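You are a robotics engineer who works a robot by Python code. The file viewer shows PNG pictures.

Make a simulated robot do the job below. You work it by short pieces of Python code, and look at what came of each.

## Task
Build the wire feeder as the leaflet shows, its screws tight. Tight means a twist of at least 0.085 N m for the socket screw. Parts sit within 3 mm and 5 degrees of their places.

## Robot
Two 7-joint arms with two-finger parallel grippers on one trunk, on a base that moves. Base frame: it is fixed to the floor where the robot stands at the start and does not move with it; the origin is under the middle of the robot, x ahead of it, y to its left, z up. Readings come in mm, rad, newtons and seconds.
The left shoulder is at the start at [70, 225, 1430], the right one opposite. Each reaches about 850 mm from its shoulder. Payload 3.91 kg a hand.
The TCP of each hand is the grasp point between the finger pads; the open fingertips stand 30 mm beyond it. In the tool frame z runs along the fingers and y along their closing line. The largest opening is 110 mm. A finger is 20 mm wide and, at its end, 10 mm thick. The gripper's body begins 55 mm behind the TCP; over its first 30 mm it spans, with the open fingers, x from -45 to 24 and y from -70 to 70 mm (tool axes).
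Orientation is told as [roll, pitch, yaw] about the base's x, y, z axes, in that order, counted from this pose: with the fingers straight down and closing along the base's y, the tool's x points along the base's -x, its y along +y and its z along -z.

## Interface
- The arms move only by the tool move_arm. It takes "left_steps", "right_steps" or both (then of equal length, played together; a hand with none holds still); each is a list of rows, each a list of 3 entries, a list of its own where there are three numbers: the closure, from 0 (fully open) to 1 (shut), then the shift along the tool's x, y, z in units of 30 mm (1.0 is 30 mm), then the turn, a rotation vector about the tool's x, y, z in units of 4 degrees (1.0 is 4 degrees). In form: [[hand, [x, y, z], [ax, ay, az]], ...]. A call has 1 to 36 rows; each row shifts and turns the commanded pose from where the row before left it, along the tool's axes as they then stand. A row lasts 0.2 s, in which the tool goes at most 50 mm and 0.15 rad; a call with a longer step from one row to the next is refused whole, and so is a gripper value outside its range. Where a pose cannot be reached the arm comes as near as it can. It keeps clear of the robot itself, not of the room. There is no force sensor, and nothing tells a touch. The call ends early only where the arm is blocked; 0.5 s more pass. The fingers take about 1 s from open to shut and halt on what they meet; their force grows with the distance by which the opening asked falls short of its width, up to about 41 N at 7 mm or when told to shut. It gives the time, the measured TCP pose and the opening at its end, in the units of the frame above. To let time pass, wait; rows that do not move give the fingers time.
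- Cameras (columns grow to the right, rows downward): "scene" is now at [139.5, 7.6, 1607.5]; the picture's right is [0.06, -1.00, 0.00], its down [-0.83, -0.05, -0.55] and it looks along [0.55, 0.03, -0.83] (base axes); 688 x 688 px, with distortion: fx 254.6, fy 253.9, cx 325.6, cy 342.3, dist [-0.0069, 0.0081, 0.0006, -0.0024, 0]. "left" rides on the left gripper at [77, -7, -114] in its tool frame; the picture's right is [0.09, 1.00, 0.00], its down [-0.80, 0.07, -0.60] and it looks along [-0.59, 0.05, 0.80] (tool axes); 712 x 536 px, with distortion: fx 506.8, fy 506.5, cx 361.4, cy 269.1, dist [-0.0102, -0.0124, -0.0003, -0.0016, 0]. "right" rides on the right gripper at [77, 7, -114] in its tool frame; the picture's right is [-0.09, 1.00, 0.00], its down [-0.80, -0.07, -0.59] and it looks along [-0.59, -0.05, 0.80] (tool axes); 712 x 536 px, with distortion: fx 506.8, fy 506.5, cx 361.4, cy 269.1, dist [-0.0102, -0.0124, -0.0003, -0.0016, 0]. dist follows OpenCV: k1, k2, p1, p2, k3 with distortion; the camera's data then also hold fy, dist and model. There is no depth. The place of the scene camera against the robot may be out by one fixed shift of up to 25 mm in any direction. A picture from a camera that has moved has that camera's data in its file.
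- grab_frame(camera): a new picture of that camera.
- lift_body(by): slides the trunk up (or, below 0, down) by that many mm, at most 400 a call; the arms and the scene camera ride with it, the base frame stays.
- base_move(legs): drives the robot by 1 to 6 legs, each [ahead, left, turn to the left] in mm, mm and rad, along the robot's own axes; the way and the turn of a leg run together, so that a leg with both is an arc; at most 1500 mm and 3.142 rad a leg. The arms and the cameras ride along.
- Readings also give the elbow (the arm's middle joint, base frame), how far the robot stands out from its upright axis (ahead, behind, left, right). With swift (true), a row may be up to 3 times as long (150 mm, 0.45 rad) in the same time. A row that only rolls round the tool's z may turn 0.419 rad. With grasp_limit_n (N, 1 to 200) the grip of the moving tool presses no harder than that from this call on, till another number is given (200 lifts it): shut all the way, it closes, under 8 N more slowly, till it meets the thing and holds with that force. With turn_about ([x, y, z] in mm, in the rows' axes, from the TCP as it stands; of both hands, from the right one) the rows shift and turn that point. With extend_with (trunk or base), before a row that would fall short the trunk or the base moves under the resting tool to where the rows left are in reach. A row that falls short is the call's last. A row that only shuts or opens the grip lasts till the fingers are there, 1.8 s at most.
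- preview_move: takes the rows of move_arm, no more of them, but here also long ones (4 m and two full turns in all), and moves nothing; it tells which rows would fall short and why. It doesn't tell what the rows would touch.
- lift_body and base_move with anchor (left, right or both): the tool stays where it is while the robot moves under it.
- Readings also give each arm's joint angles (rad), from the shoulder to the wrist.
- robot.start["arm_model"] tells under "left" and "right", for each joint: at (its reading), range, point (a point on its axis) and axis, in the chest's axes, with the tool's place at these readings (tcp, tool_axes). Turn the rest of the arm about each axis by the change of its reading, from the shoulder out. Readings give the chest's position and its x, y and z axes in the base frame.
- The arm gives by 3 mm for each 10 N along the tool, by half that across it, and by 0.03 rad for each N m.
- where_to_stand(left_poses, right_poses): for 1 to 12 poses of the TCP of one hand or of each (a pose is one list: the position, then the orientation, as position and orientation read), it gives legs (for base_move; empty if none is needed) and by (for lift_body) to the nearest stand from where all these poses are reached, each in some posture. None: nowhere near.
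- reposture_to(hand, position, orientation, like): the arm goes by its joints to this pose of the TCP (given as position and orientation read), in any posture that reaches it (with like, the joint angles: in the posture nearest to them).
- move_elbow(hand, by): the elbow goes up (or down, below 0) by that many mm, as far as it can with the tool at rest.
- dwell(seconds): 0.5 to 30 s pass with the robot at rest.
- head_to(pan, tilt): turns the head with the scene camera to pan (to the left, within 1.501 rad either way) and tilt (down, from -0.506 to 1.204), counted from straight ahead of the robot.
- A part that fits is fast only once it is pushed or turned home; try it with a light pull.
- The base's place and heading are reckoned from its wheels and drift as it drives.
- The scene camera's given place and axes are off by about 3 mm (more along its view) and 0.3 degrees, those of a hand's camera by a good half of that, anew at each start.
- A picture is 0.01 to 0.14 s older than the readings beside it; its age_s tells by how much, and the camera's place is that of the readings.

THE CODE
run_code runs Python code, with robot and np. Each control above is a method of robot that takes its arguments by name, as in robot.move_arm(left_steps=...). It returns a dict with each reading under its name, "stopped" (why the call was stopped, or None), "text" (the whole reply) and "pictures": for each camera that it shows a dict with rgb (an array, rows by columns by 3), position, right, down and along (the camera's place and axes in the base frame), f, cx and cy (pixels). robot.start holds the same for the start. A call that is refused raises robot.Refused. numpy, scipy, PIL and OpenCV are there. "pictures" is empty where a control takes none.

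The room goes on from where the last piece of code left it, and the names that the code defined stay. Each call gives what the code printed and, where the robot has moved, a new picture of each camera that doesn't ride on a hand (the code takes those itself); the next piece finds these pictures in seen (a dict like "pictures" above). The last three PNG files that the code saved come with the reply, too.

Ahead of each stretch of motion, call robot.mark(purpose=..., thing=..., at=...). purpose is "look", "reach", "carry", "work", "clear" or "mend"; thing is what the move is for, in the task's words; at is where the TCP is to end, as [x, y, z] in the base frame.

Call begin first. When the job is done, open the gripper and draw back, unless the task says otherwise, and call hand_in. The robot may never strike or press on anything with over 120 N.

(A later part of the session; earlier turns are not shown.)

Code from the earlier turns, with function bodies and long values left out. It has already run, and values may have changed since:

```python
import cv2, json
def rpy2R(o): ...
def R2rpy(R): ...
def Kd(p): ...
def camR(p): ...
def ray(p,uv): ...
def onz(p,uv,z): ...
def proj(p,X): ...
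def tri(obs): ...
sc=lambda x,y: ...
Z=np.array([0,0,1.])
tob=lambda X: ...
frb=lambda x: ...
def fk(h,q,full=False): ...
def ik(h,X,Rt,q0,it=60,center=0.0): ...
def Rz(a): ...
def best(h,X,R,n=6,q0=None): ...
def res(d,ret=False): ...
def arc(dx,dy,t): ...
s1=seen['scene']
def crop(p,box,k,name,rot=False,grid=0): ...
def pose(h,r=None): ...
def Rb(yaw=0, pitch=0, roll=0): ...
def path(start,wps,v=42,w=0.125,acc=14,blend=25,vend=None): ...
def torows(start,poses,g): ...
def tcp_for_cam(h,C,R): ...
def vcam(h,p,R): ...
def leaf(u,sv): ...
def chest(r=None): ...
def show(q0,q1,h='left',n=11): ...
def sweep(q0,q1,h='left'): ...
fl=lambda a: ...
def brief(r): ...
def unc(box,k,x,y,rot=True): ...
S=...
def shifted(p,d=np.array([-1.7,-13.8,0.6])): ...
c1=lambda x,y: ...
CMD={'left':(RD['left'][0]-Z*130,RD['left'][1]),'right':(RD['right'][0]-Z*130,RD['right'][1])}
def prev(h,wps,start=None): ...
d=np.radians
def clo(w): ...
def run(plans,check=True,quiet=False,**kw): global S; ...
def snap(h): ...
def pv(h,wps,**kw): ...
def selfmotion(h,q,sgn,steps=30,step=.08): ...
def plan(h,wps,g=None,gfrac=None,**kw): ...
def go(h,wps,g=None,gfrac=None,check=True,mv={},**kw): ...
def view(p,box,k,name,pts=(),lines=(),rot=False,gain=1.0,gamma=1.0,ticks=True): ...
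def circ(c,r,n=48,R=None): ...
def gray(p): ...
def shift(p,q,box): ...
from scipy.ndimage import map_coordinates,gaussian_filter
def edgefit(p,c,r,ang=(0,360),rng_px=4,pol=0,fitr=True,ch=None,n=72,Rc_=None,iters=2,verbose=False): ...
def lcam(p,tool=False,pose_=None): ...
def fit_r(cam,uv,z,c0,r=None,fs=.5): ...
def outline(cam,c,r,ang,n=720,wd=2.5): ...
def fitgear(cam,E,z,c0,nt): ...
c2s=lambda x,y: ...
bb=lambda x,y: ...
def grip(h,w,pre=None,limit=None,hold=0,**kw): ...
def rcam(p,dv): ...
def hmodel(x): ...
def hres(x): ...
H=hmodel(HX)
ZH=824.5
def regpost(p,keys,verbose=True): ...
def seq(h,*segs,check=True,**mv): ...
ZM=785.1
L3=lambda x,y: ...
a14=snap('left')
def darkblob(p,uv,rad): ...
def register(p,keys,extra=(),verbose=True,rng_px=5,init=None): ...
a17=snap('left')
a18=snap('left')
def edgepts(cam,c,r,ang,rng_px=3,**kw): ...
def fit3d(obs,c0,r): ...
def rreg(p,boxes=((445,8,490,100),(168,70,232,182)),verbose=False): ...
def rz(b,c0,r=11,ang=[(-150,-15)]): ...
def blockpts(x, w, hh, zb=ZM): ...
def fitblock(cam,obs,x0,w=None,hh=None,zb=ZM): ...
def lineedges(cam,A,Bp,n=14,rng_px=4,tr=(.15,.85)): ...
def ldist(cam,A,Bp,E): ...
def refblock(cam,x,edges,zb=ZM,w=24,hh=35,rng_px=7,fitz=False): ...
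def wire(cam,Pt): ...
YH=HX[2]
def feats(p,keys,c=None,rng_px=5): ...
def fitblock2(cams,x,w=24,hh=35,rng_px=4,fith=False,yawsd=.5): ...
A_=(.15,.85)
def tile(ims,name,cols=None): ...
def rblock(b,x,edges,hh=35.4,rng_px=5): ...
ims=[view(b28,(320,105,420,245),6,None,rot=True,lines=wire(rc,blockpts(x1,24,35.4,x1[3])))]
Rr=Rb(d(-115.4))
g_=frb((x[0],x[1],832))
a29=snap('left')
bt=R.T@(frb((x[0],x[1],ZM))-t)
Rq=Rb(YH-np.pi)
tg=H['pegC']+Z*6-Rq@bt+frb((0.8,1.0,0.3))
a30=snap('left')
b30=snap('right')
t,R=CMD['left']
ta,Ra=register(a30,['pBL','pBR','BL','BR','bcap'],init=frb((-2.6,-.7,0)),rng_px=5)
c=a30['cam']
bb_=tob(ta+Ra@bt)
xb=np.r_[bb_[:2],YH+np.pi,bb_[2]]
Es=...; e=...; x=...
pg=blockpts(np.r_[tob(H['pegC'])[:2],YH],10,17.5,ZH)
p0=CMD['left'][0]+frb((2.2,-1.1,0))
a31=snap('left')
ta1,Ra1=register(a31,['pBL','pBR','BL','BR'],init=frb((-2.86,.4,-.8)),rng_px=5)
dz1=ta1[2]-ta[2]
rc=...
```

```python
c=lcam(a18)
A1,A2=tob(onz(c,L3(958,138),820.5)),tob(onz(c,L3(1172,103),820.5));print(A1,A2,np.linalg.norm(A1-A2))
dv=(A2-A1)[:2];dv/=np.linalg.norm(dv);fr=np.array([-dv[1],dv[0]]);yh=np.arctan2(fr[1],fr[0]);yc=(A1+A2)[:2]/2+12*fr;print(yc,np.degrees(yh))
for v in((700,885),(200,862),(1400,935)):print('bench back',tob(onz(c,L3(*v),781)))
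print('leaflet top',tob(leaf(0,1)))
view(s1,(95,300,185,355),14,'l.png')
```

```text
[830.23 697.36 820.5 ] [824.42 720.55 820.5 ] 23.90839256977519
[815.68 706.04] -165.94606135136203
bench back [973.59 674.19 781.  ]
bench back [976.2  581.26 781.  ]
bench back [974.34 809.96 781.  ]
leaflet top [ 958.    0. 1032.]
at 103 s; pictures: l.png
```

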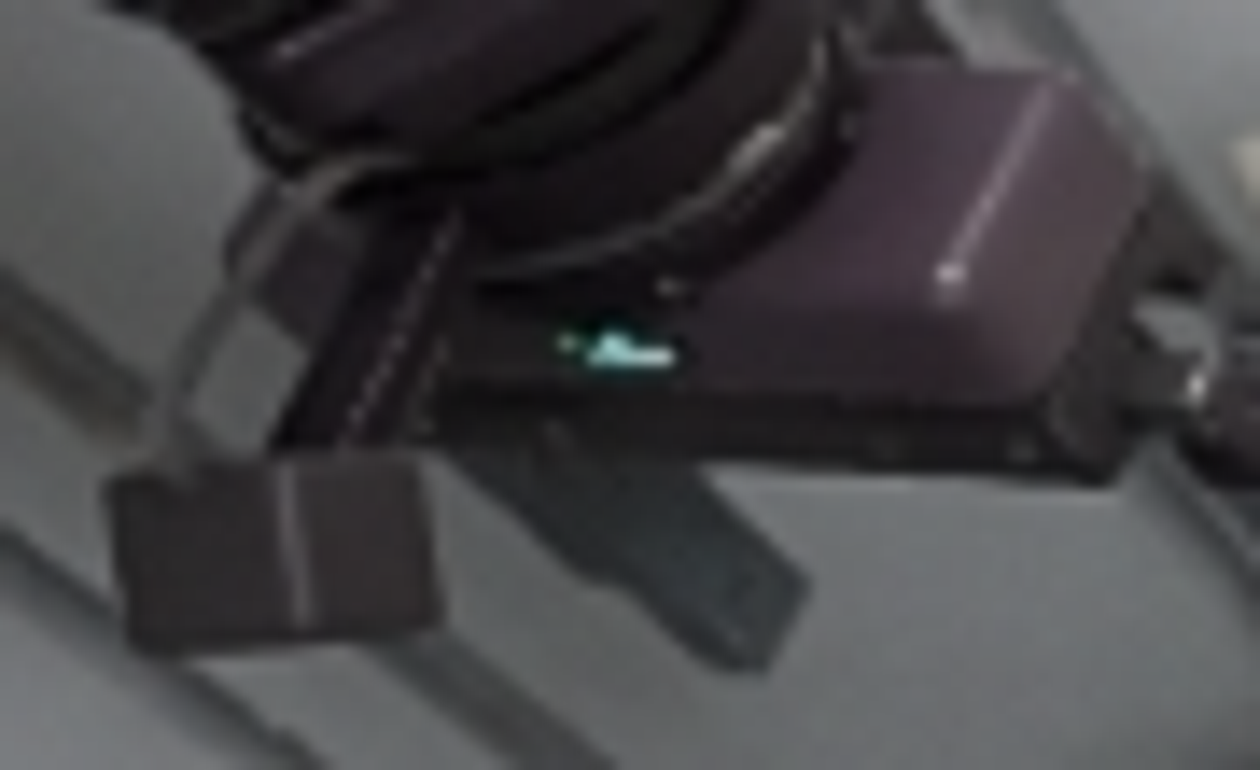

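```python
go('left',[(p0-Z*21.8,Rq)],v=5,acc=4,vend=3)
a33=snap('left');ta3,_=register(a33,['pBL','pBR','BL','BR'],init=frb((-2.86,.4,-1.5)),rng_px=5);print(tob(ta3-ta))
assert ta3[2]-ta[2]<-21.3
p0=CMD['left'][0]
robot.mark(purpose='clear',thing='green guide',at=fl(p0+Z*60))
seq('left',('r',[(p0-Z*1,Rq)]),('g',31))
Rr=Rb(d(-166));hv=frb((815,706.5,865))
robot.mark(purpose='reach',thing='yellow guide',at=fl(hv-Z*33))
seq('left',('m',[(p0+Z*60,Rq),(frb((660,170,945)),Rq),(frb((735,440,935)),Rb(d(-172))),(hv+frb((-10,-40,45)),Rr),(hv,Rr)],dict(blend=30),(40,.3)))
a34=snap('left');c=lcam(a34)
x,e,E=refblock(c,(815,706.5,d(-166)),[(0,1),(1,2),(2,3),(3,0),(6,7)],hh=35.4,rng_px=9);print(x,np.degrees(x[2]),e)
view(a34,(220,40,520,310),4,'l.png',pts=E,lines=wire(c,blockpts(x,24,35.4)))
```

```text
left n 3 t 104.3 cmd [644.92  73.42 873.34] err [-0.61 -0.67 -1.04] [ 0.23  0.06 -0.19] w 22.8 q [ 1.42  0.57 -1.91  1.66 -1.16 -0.16  0.06] cz 1298.9
 cam 58 left vs cmd (bench) [ 0.3  -0.95  0.56] [ 0.21  0.14 -0.28]
  reg 58 offset [-2.62  0.45 -1.26] rot [-0.05 -0.09 -0.27] res [-0.52  0.28  1.17  1.12  0.16 -3.78 -1.27 -2.94]
[  2.44  -1.03 -22.21]
left n 2 t 105.3 cmd [644.92  73.42 872.34] err [ 2.55 -0.34  0.36] [ 0.23  0.06 -0.19] w 31.3 q [ 1.42  0.57 -1.91  1.65 -1.16 -0.16  0.05] cz 1299.0
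left n 21 t 110.6 cmd [815.  706.5 865. ] err [0.25 2.22 0.5 ] [-0.28  0.17  0.18] w 40.0 q [ 1.24  1.33 -2.23  0.62 -0.79  0.69 -1.18] cz 1299.2
 cam 59 left vs cmd (bench) [0.88 1.54 0.1 ] [-0.19  0.22  0.19]
[819.24 707.32  -2.9  785.1 ] -166.25736455544165 0.3159663230629719
at 111 s; pictures: scene, l.png
```

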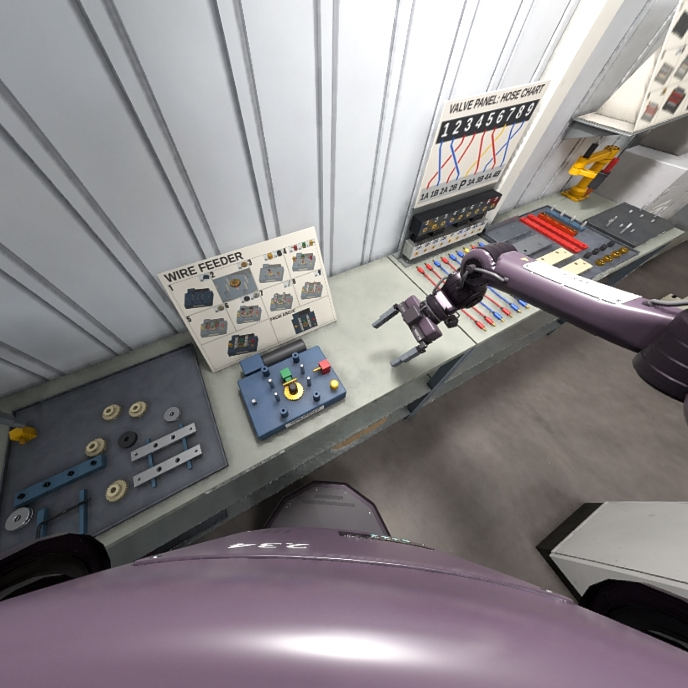

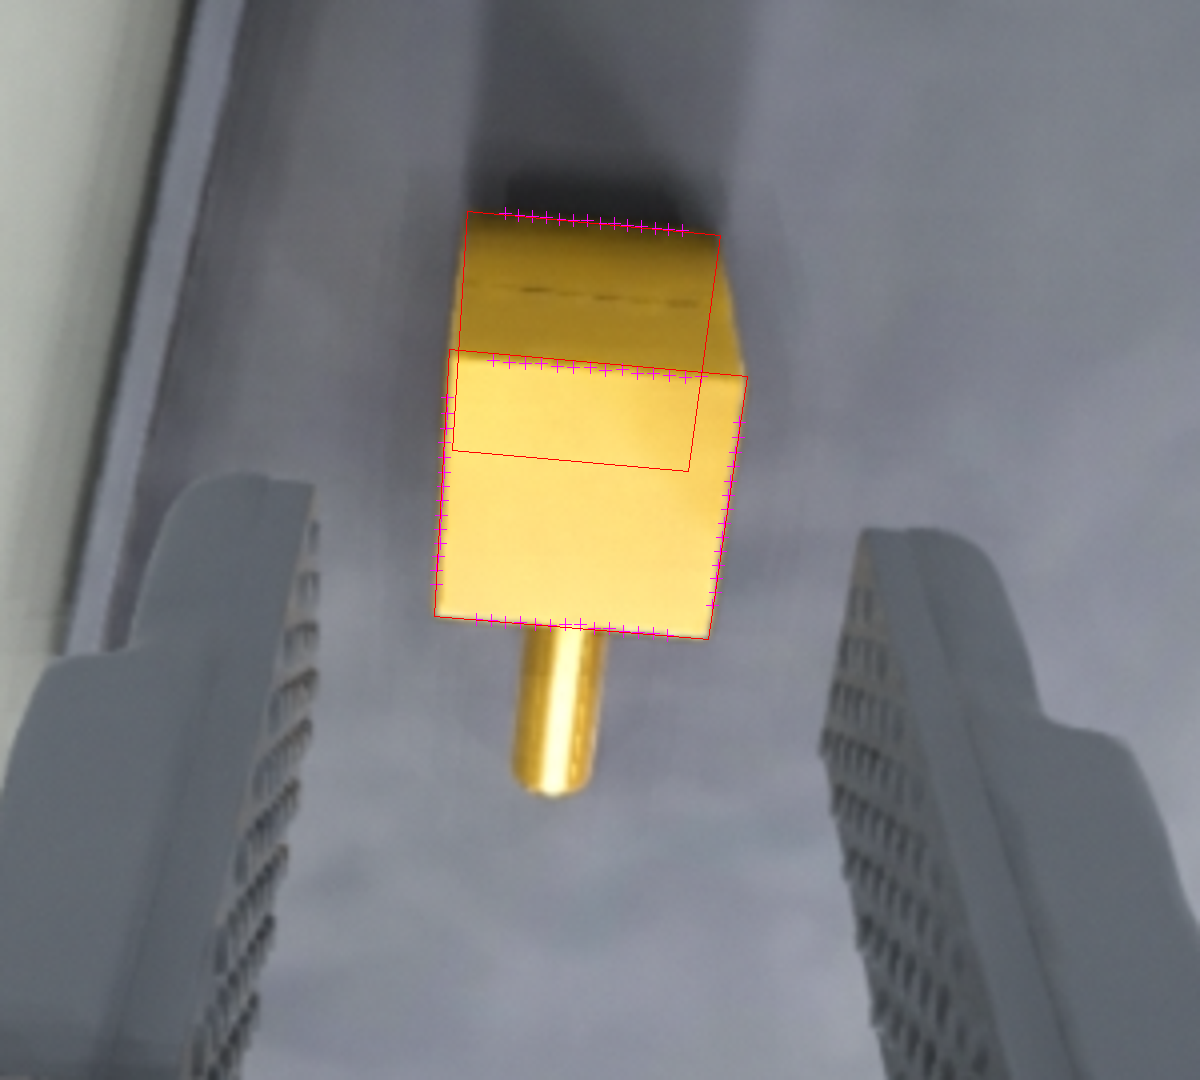

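```python
g_=frb((x[0],x[1],832));Rr=Rb(x[2])
seq('left',('m',[(g_+Z*20,Rr),(g_,Rr)],dict(v=15,acc=8,vend=4,blend=6)),('g',0));assert 21<S['left_width']<26
a35=snap('left');c=lcam(a35);t,R=CMD['left']
x,e,E=refblock(c,x,[(0,1),(2,3),(6,7),(1,2),(3,0)],rng_px=5,hh=35.4);bt=R.T@(frb((x[0],x[1],ZM))-t);print(bt,np.degrees(x[2]),e)
assert np.abs(bt[:2]).max()<3
Rq=Rb(YH-np.pi/2)
tg=H['pegL']+Z*6-Rq@bt+frb((1.8,0.5,0.6))
robot.mark(purpose='carry',thing='yellow guide',at=fl(tg-Z*23.5))
seq('left',('m',[(g_+Z*60,Rr),(frb((710,440,925)),Rb(d(-125))),(tg+frb((15,50,36)),Rq),(tg+Z*22,Rq),(tg,Rq)],dict(blend=22,vend=5)))
a36=snap('left');b36=snap('right');rc=rreg(b36,verbose=True)
t,R=CMD['left'];bb_=tob(t+R@bt);xb=np.r_[bb_[:2],YH-np.pi/2,bb_[2]]
view(a36,(100,0,640,340),3,'l.png',pts=proj(lcam(a36),[H[k] for k in H]))
view(b36,(360,190,450,280),10,'r.png',rot=True,lines=wire(rc,blockpts(xb,24,35,xb[3])))
```

```text
left n 6 t 112.7 cmd [819.24 707.32 832.  ] err [-0.03 -0.95 -1.1 ] [ 0.18 -0.02 -0.31] w 23.7 q [ 1.03  1.22 -2.19  0.49 -0.62  0.78 -1.04] cz 1299.2
 cam 60 left vs cmd (bench) [ 1.7  -2.05  0.  ] [ 0.23  0.17 -0.25]
[ 0.17  0.15 46.9 ] -166.32449993275475 0.9968279222268543
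left n 21 t 118.1 cmd [620.31 176.29 895.44] err [ 0.37  0.38 -0.24] [-0.06  0.11  0.11] w 23.6 q [ 1.48  0.93 -1.95  2.03 -1.18 -0.24  1.61] cz 1295.2
 cam 61 left vs cmd (bench) [ 0.02 -0.29 -0.14] [-0.03  0.13  0.15]
 cam 62 right vs cmd (bench) [-0.18 -0.35 -0.4 ] [ 0.1   0.17 -0.31]
   right shift [array([-0.52, -0.93], dtype=float32), array([-0.85, -0.58], dtype=float32)]
at 118 s; pictures: scene, l.png, r.png
```

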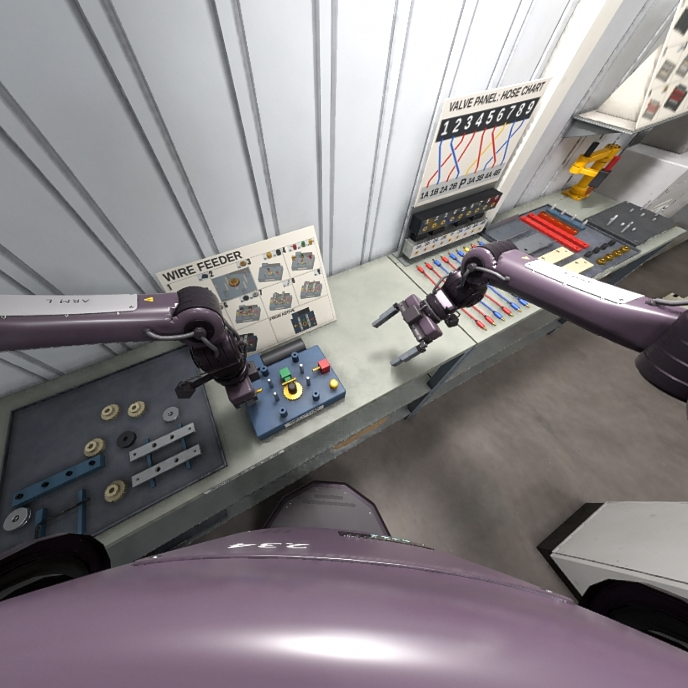

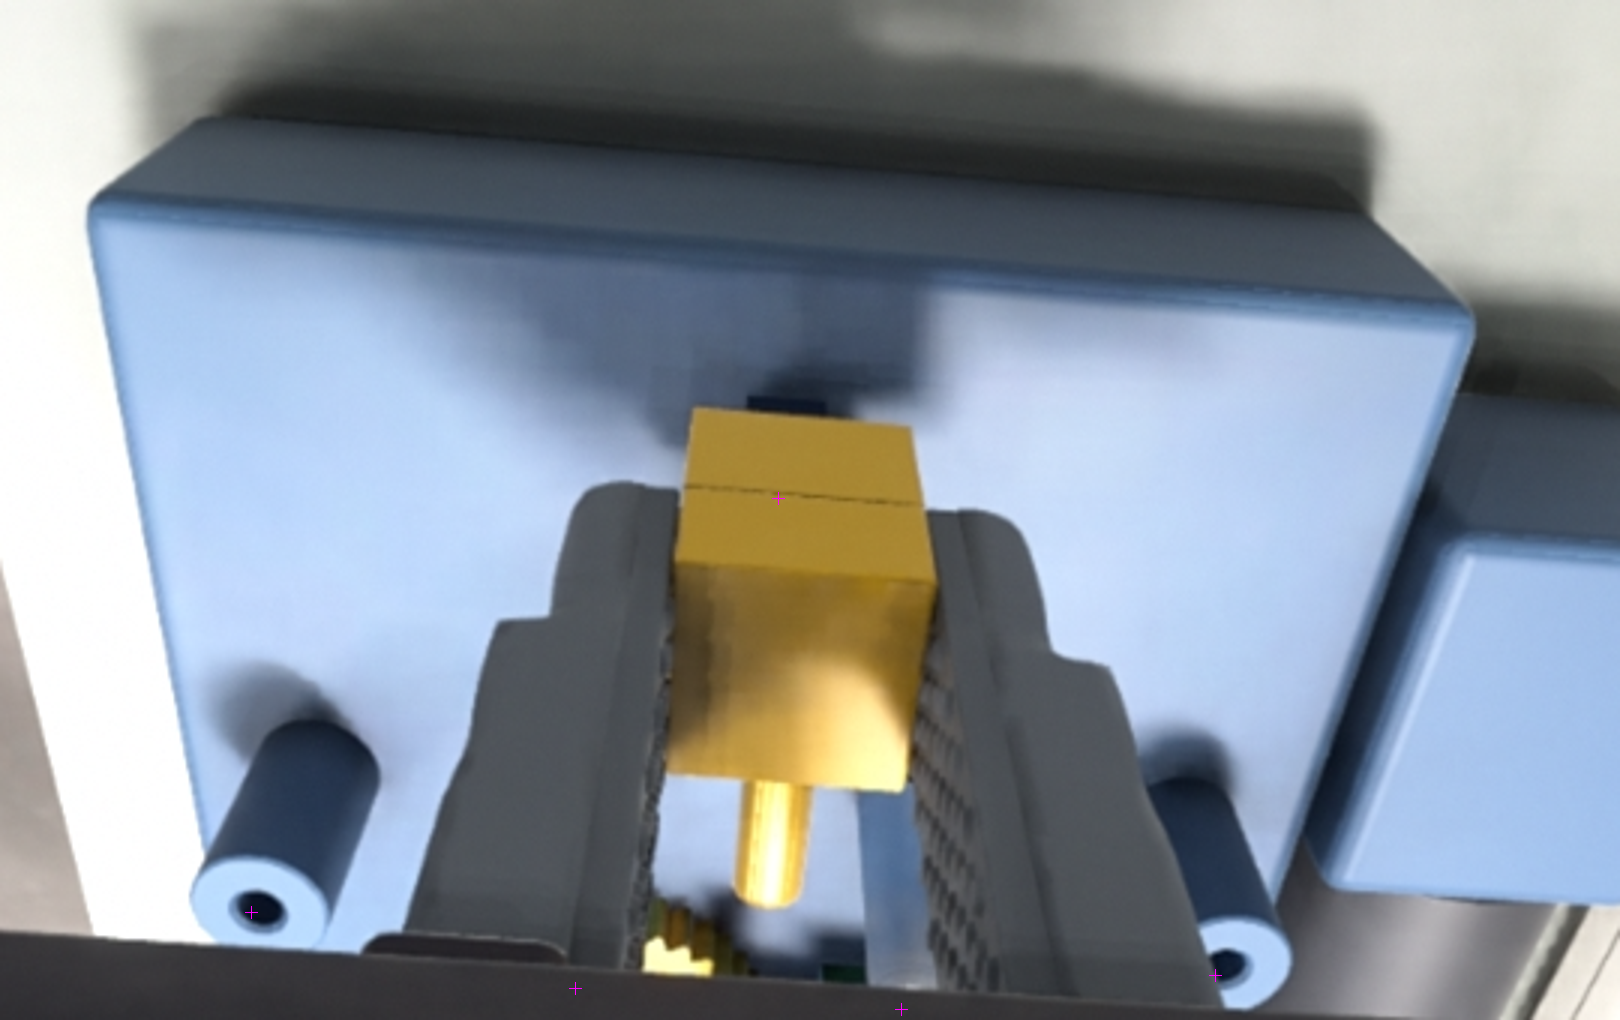

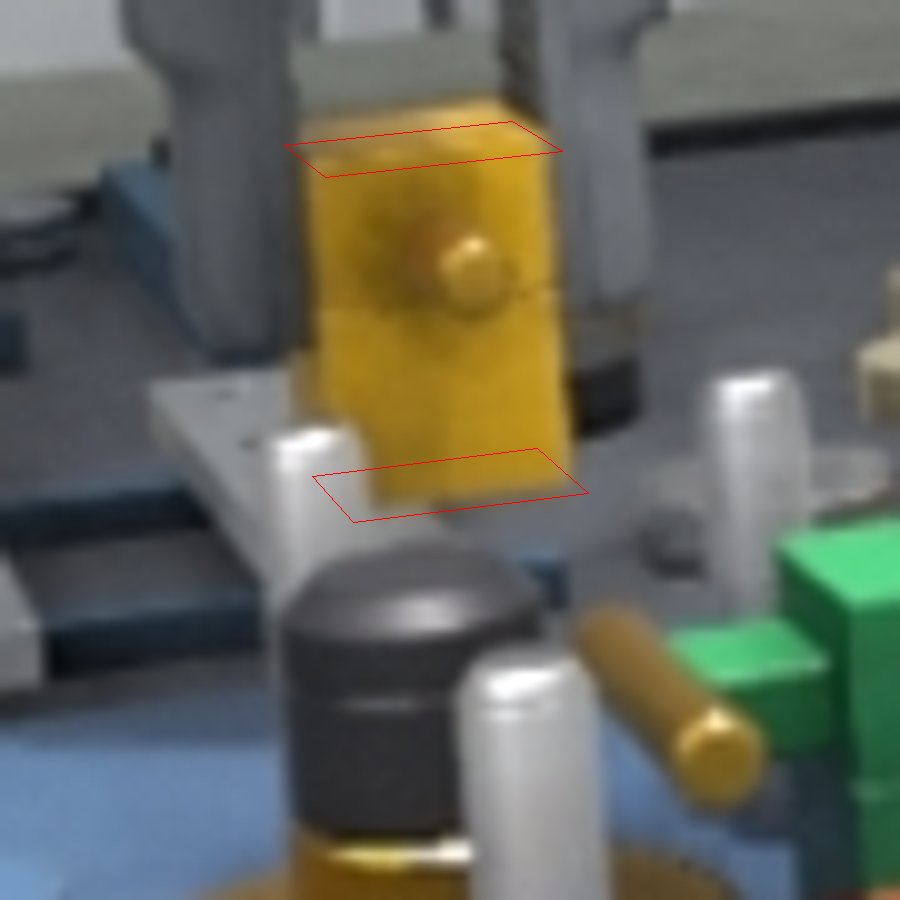

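```python
ta,Ra=register(a36,['pFL','pBL'],init=frb((-1.4,-.7,0)),rng_px=4);c=a36['cam']
bb_=tob(ta+Ra@bt);xb=np.r_[bb_[:2],YH-np.pi/2,bb_[2]];print(xb)
x,e,Es=fitblock2([(c,[(6,7,A_),(0,1,(.03,.25)),(0,1,(.75,.97)),(6,2,(.05,.35)),(7,3,(.05,.35))]),(rc,[(4,5,(.1,.6)),(4,0,(.1,.45))])],xb,hh=35.6)
print(x,np.degrees(x[2]),e,'peg',tob(H['pegL']))
print('peg base corners',tob(onz(c,L3(748,396),ZH)),tob(onz(c,L3(827,402),ZH)))
pg=blockpts(np.r_[tob(H['pegL'])[:2],YH],10,17.5,ZH)
tile([view(a36,(300,100,430,290),5,None,pts=Es[0],lines=wire(c,blockpts(x,24,x[4],x[3]))+wire(c,pg)),view(b36,(370,210,430,280),12,None,rot=True,pts=Es[1],lines=wire(rc,blockpts(x,24,x[4],x[3])))],'l.png')
```

```text
reg 61 offset [-0.97 -0.98  0.09] rot [-0.01 -0.05 -0.06] res [-0.04 -0.43  0.03  0.3 ]
[619.53 175.47  -1.56 848.64]
[619.07 176.31  -1.57 849.38  35.6 ] -90.1210352343584 0.2489349998300482 peg [618.66 175.96 841.94]
peg base corners [613.34 180.26 824.5 ] [623.27 180.44 824.5 ]
at 118 s; pictures: l.png
```

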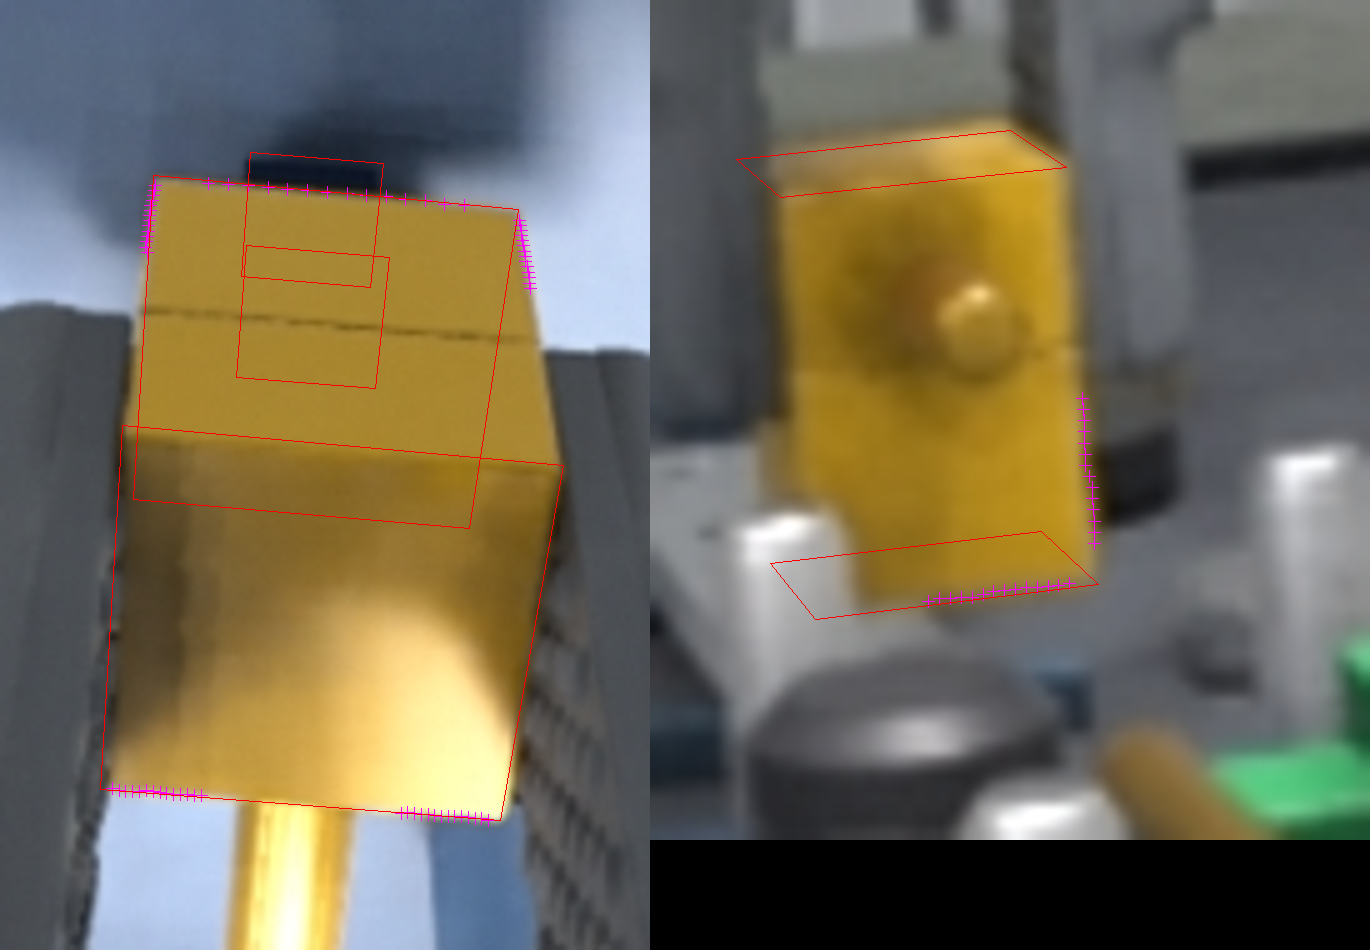

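```python
p0=CMD['left'][0]+frb((-.75,-.65,0))
go('left',[(p0-Z*2,Rq),(p0-Z*15,Rq)],v=6,acc=4,vend=3,blend=1)
YE=[(1,0,(.1,.9)),(4,0,(.6,.9))]
def ytop(b,z):
    rc=rreg(b);Pt=blockpts(np.r_[618.35,175.5,YH-np.pi/2],24,36,z)
    E=lineedges(rc,Pt[2],Pt[3],rng_px=4);r0=ldist(rc,Pt[2],Pt[3],E);r1=ldist(rc,Pt[2]+Z,Pt[3]+Z,E);return z+np.median(r0/(r0-r1)),rc,E
b37=snap('right');z1,rc,E=ytop(b37,835);a37=snap('left');print('bottom z',z1,shift(a36,a37,(335,140,400,200)))
ims=[view(b37,(370,190,430,280),10,None,rot=True,pts=E)]
if z1<838 and abs(pose('left')[0][2]-CMD['left'][0][2])<3:
    robot.mark(purpose='work',thing='yellow guide',at=fl(p0-Z*24.9))
    go('left',[(p0-Z*31,Rq)],v=6,acc=4,vend=2)
    b38=snap('right');z2,rc,E=ytop(b38,824.5);a38=snap('left');print('bottom z',z2,shift(a36,a38,(335,140,400,200)))
    ims.append(view(b38,(370,190,430,280),10,None,rot=True,pts=E));ims.append(view(a38,(300,100,430,280),5,None))
tile(ims,'l.png')
```

```text
left n 4 t 119.1 cmd [619.56 175.64 880.44] err [ 0.75 -1.    0.46] [-0.06  0.17  0.11] w 23.6 q [ 1.45  0.91 -1.96  2.   -1.14 -0.27  1.6 ] cz 1295.2
 cam 63 right vs cmd (bench) [-0.08 -0.32 -0.4 ] [ 0.1   0.17 -0.31]
 cam 64 left vs cmd (bench) [ 0.97 -0.21  0.36] [-0.14  0.06  0.17]
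Traceback (most recent call last):
  File "code73", line 8, in <module>
    b37=snap('right');z1,rc,E=ytop(b37,835);a37=snap('left');print('bottom z',z1,shift(a36,a37,(335,140,400,200)))
                                                                                 ~~~~~^^^^^^^^^^^^^^^^^^^^^^^^^^^
  File "code27", line 6, in shift
    cc,M=cv2.findTransformECC(a,b,M,cv2.MOTION_TRANSLATION,(3,100,1e-5),None,3);return M[:,2],cc
         ~~~~~~~~~~~~~~~~~~~~^^^^^^^^^^^^^^^^^^^^^^^^^^^^^^^^^^^^^^^^^^^^^^^^^^
cv2.error: OpenCV(4.12.0) /io/opencv/modules/video/src/ecc.cpp:574: error: (-7:Iterations do not converge) NaN encountered. in function 'findTransformECC'
at 119 s; pictures: scene
```

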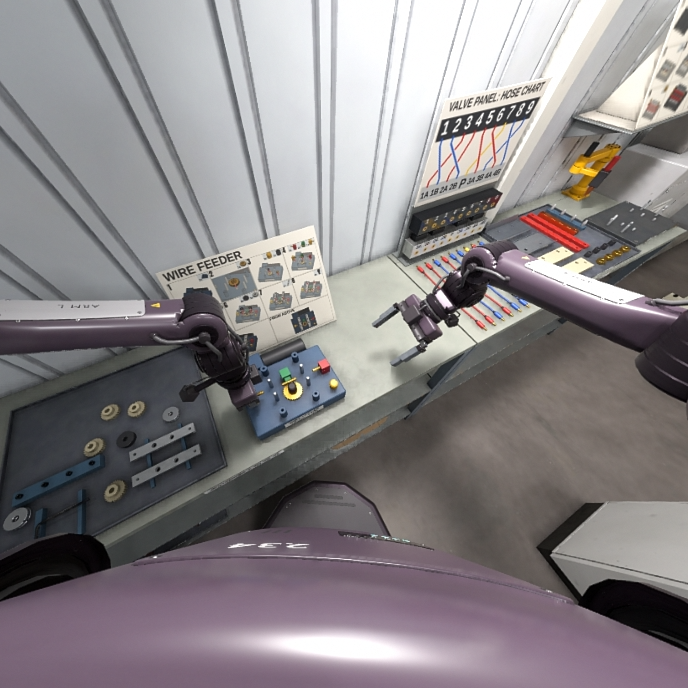

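```python
def shift(p,q,box):
    a=gray(p)[box[1]:box[3],box[0]:box[2]];b=gray(q)[box[1]:box[3],box[0]:box[2]]
    M=np.eye(2,3,dtype=np.float32)
    try: cc,M=cv2.findTransformECC(a,b,M,cv2.MOTION_TRANSLATION,(3,100,1e-5),None,3)
    except cv2.error: return np.array([np.nan,np.nan]),0
    return M[:,2],cc
print(z1)
tile([view(b37,(370,190,430,280),10,None,rot=True,pts=E),view(a36,(300,100,430,280),5,None),view(a37,(300,100,430,280),5,None)],'l.png')
```

```text
835.0000274264801
at 119 s; pictures: l.png
```

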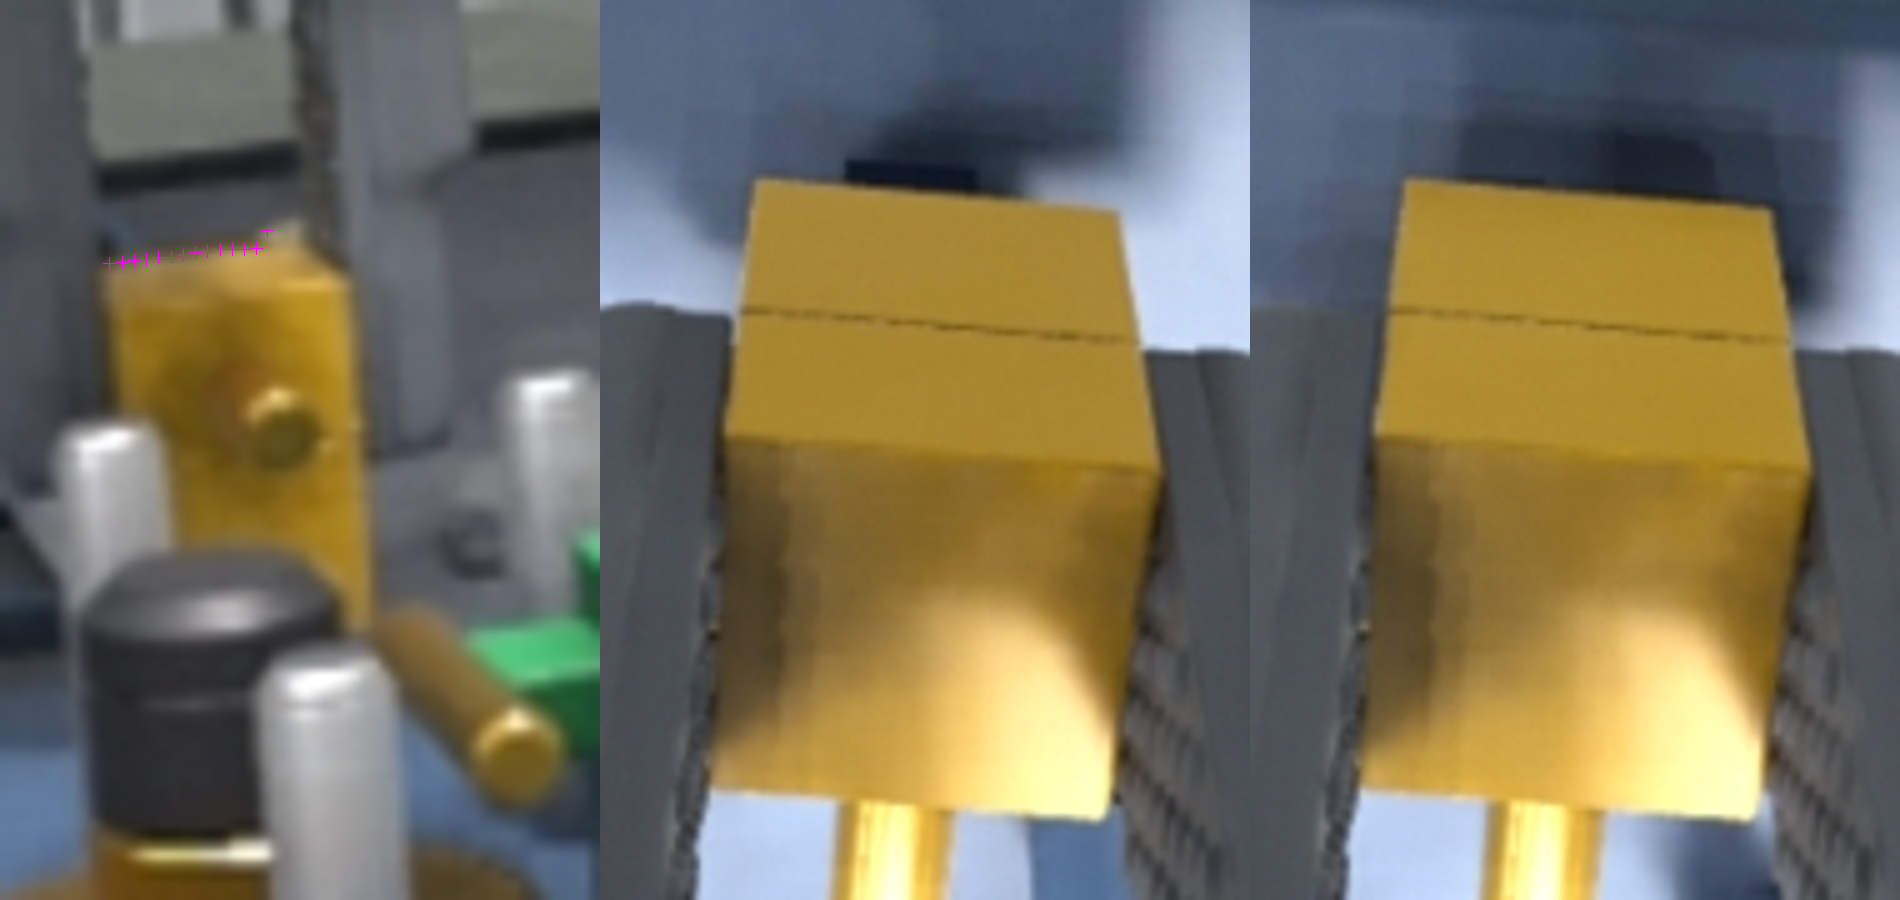

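```python
robot.mark(purpose='work',thing='yellow guide',at=fl(p0-Z*24.9))
go('left',[(p0-Z*31,Rq)],v=6,acc=4,vend=2)
b38=snap('right');z2,rc,E=ytop(b38,824.5);print('bottom z',z2)
ims=[view(b38,(370,190,430,280),10,None,rot=True,pts=E)]
assert z2<826
go('left',[(p0-Z*23.8,Rq)],v=5,acc=4,vend=3)
b39=snap('right');z3,rc,E=ytop(b39,824.5);print('bottom z',z3)
assert z3<826.3
p0=CMD['left'][0]
robot.mark(purpose='clear',thing='yellow guide',at=fl(p0+Z*45))
seq('left',('r',[(p0-Z*1,Rq)]),('g',38))
R90=Rb(-np.pi/2);hv=frb((762.5,461,852))
robot.mark(purpose='reach',thing='first cream gear',at=fl(hv-Z*25))
seq('left',('m',[(p0+Z*45,Rq),(frb((690,320,915)),R90),(hv+frb((-10,-22,30)),R90),(hv,R90)],dict(blend=25)))
a40=snap('left');b40=snap('right')
view(a40,(100,0,640,340),3,'l.png');view(b40,(280,100,520,340),5,'r.png',rot=True)
T0=lcam(a36,tool=True)
for v in((556,617),(497,621),(440,790),(405,930),(580,500)):
    o,dv=ray(T0,L3(*v));print([np.round(o+dv*(xx-o[0])/dv[0],1) for xx in(10,12)])
```

```text
left n 5 t 120.2 cmd [619.56 175.64 864.44] err [-0.27  0.13  7.26] [0.06 0.   0.11] w 23.6 q [ 1.42  0.9  -1.97  1.97 -1.12 -0.28  1.58] cz 1294.8
 cam 65 right vs cmd (bench) [-1.97 -0.96  0.1 ] [ 0.05  0.15 -0.31]
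bottom z 825.5580576550674
left n 3 t 121.0 cmd [619.56 175.64 871.64] err [-0.14  0.07  0.16] [0.06 0.12 0.11] w 23.6 q [ 1.43  0.9  -1.97  1.97 -1.13 -0.28  1.58] cz 1295.5
 cam 66 right vs cmd (bench) [-0.27 -1.02 -0.7 ] [ 0.14  0.21 -0.21]
bottom z 825.0293746870075
left n 2 t 121.7 cmd [619.56 175.64 870.64] err [ 0.11 -0.05  0.66] [0.06 0.17 0.11] w 38.5 q [ 1.42  0.9  -1.97  1.97 -1.12 -0.28  1.58] cz 1295.7
left n 12 t 125.1 cmd [762.5 461.  852. ] err [ 2.38 -1.6   1.8 ] [-0.06  0.11  0.22] w 38.5 q [ 1.37  1.49 -1.97  1.55 -0.97 -0.    0.61] cz 1296.0
 cam 67 left vs cmd (bench) [ 2.16 -0.89  0.7 ] [-0.21  0.17  0.26]
 cam 68 right vs cmd (bench) [-1.19  0.15  0.4 ] [ 0.09  0.14 -0.27]
[array([ 10. , -21.7,   3.4]), array([ 12. , -21.3,  -0.1])]
[array([ 10. , -26.6,   1.9]), array([ 12. , -26. ,  -1.5])]
[array([ 10. , -26.9, -23. ]), array([ 12. , -26.4, -25.7])]
[array([ 10. , -26.4, -38.4]), array([ 12. , -25.8, -40.6])]
[array([ 10. , -22.2,  27. ]), array([ 12. , -21.8,  22.8])]
at 125 s; pictures: scene, l.png, r.png
```

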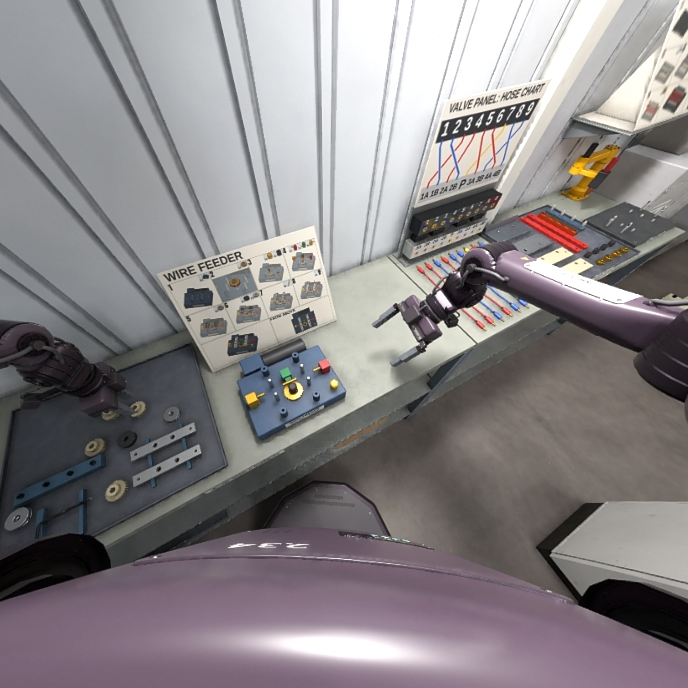

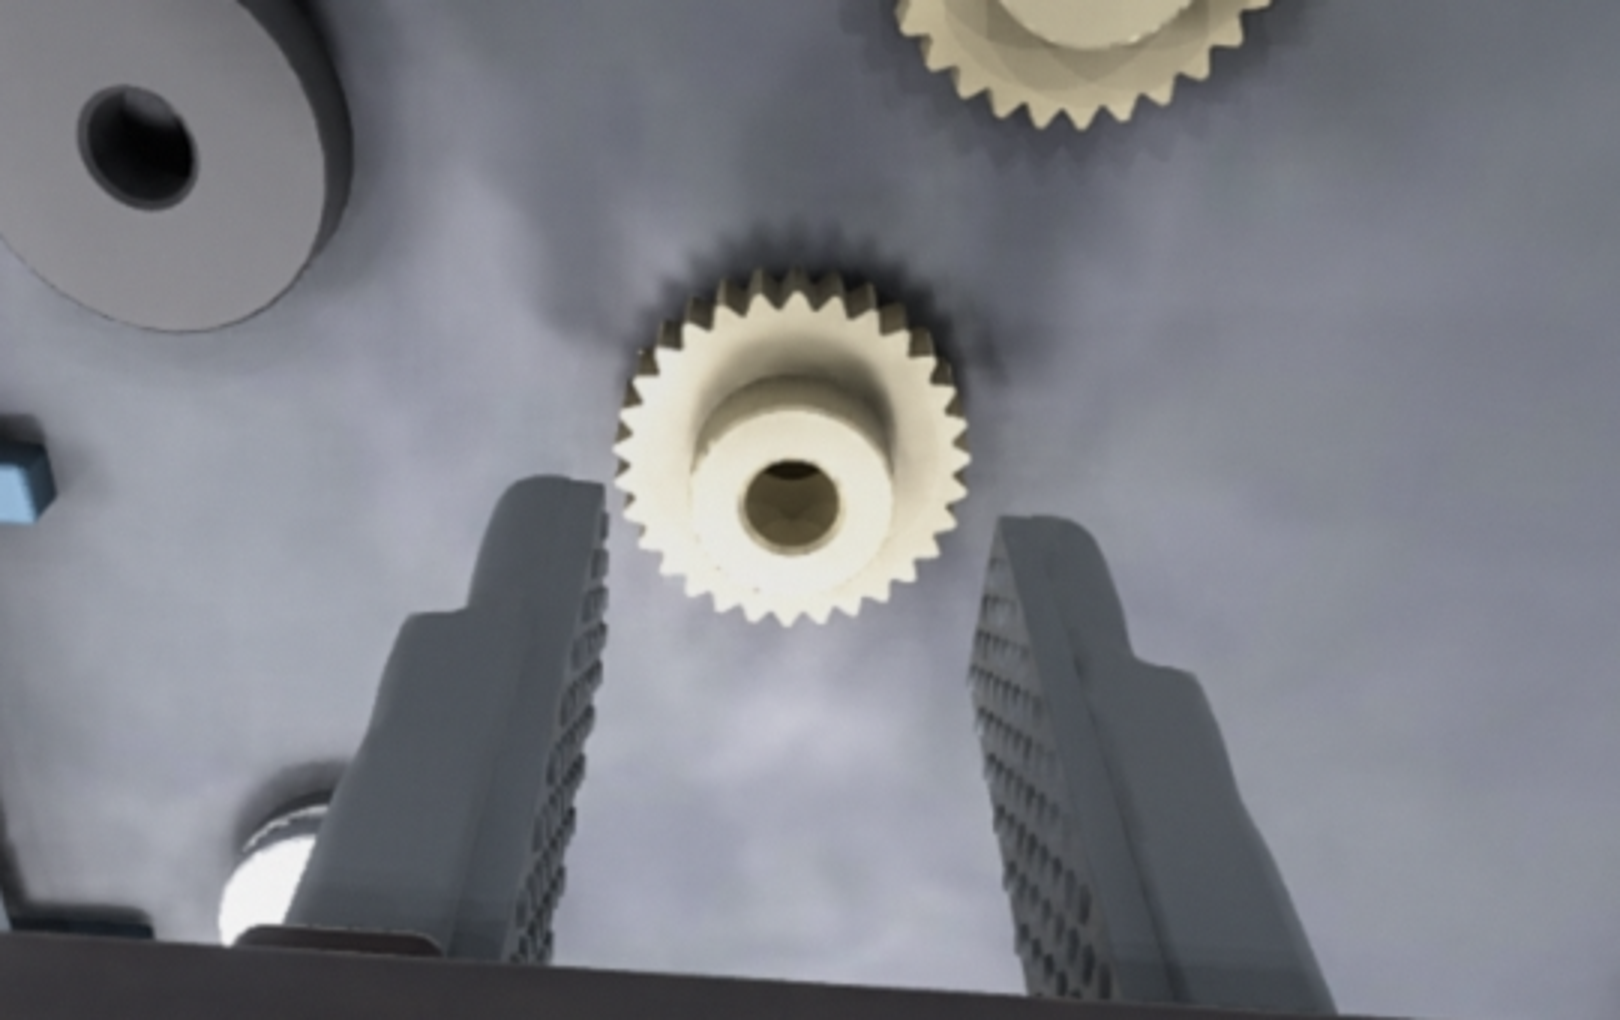

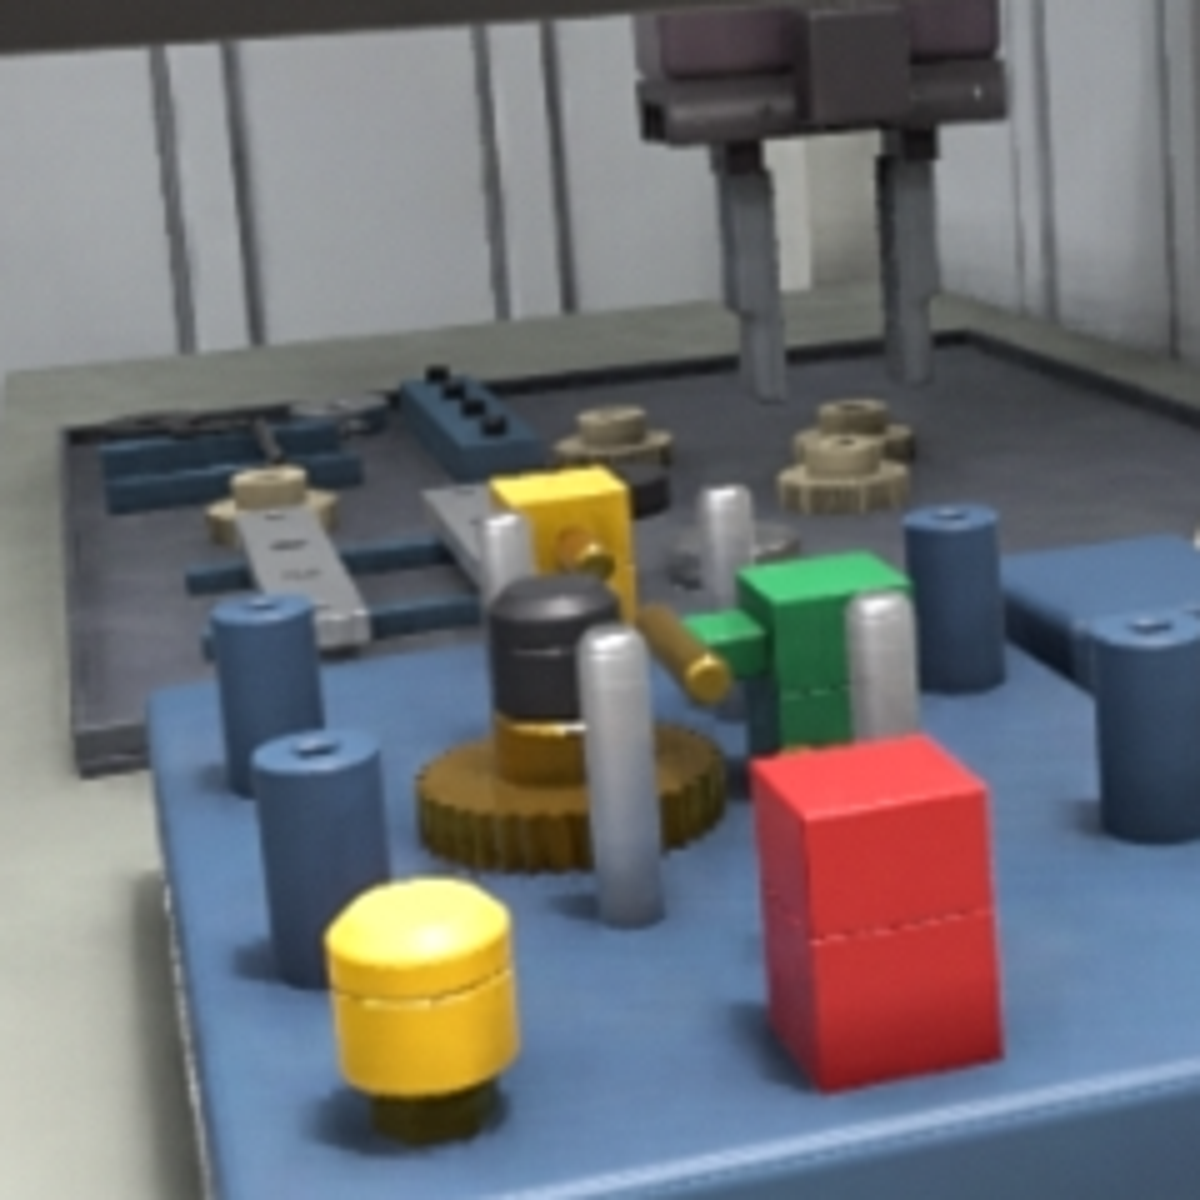

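```python
def findbore(cam,c0,z,r=5.3,R=9,dark=True):
    """search the top face's plane for a disc that differs from its ring"""
    g=gaussian_filter(gray(cam),.8);best_=None
    a=np.linspace(0,2*np.pi,24,endpoint=False);v=np.c_[np.cos(a),np.sin(a),0*a]
    offs=np.array([(i,j,0) for i in np.arange(-R,R+.1,.5) for j in np.arange(-R,R+.1,.5)]);C=np.r_[c0[:2],z]+offs
    def samp(rr):
        uv=proj(cam,(C[:,None]+v[None]*rr).reshape(-1,3));return map_coordinates(g,[uv[:,1],uv[:,0]],order=1).reshape(len(C),-1)
    sc_=np.sort(samp(r+1.3)-samp(r-1.0),axis=1)[:,3:18].mean(1);i=np.argmax(sc_);return C[i],sc_[i]
c=lcam(a40)
cb,s_=findbore(c,frb((762.5,461,0)),804.3);print(tob(cb),s_)
E=outline(c,np.r_[cb[:2],795.1],20.5,[(-180,180)])
for nt in(29,30,31,32):
    o=fitgear(c,E,795.1,cb,nt);print(nt,tob(o[0]),np.array(o[1:]))
o2=edgefit(c,np.r_[o[0][:2],804.3],11.7,rng_px=2,ang=[(40,140)]);print(tob(o2[0]),o2[1:3])
# drive gear phase
for p in(a14,a17):
    Ed=outline(p['cam'],np.r_[H['shaft'][:2],834.5],24.4,[(95,215)]);o=fitgear(p['cam'],Ed,834.5,H['shaft'],36);print('drive',tob(o[0]),np.array(o[1:]))
view(a40,(290,70,440,220),7,'l.png',lines=[E])
```

```text
[762.02 462.42 804.3 ] 144.08513
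29 [762.4  463.32 795.1 ] [20.11  0.64 -5.32  0.46]
30 [762.23 462.79 795.1 ] [20.28  1.01 -2.71  0.07]
31 [761.91 463.31 795.1 ] [20.54  0.75 -4.56  0.39]
32 [762.26 462.83 795.1 ] [20.28  0.03  0.19  0.74]
[762.3  461.98 804.3 ] (np.float64(11.938310110848276), 0.02607856587839663)
drive [599.61  73.73 834.5 ] [24.47  1.01  3.96  0.07]
drive [599.3   73.64 834.5 ] [24.46  0.95  3.69  0.09]
at 125 s; pictures: l.png
```

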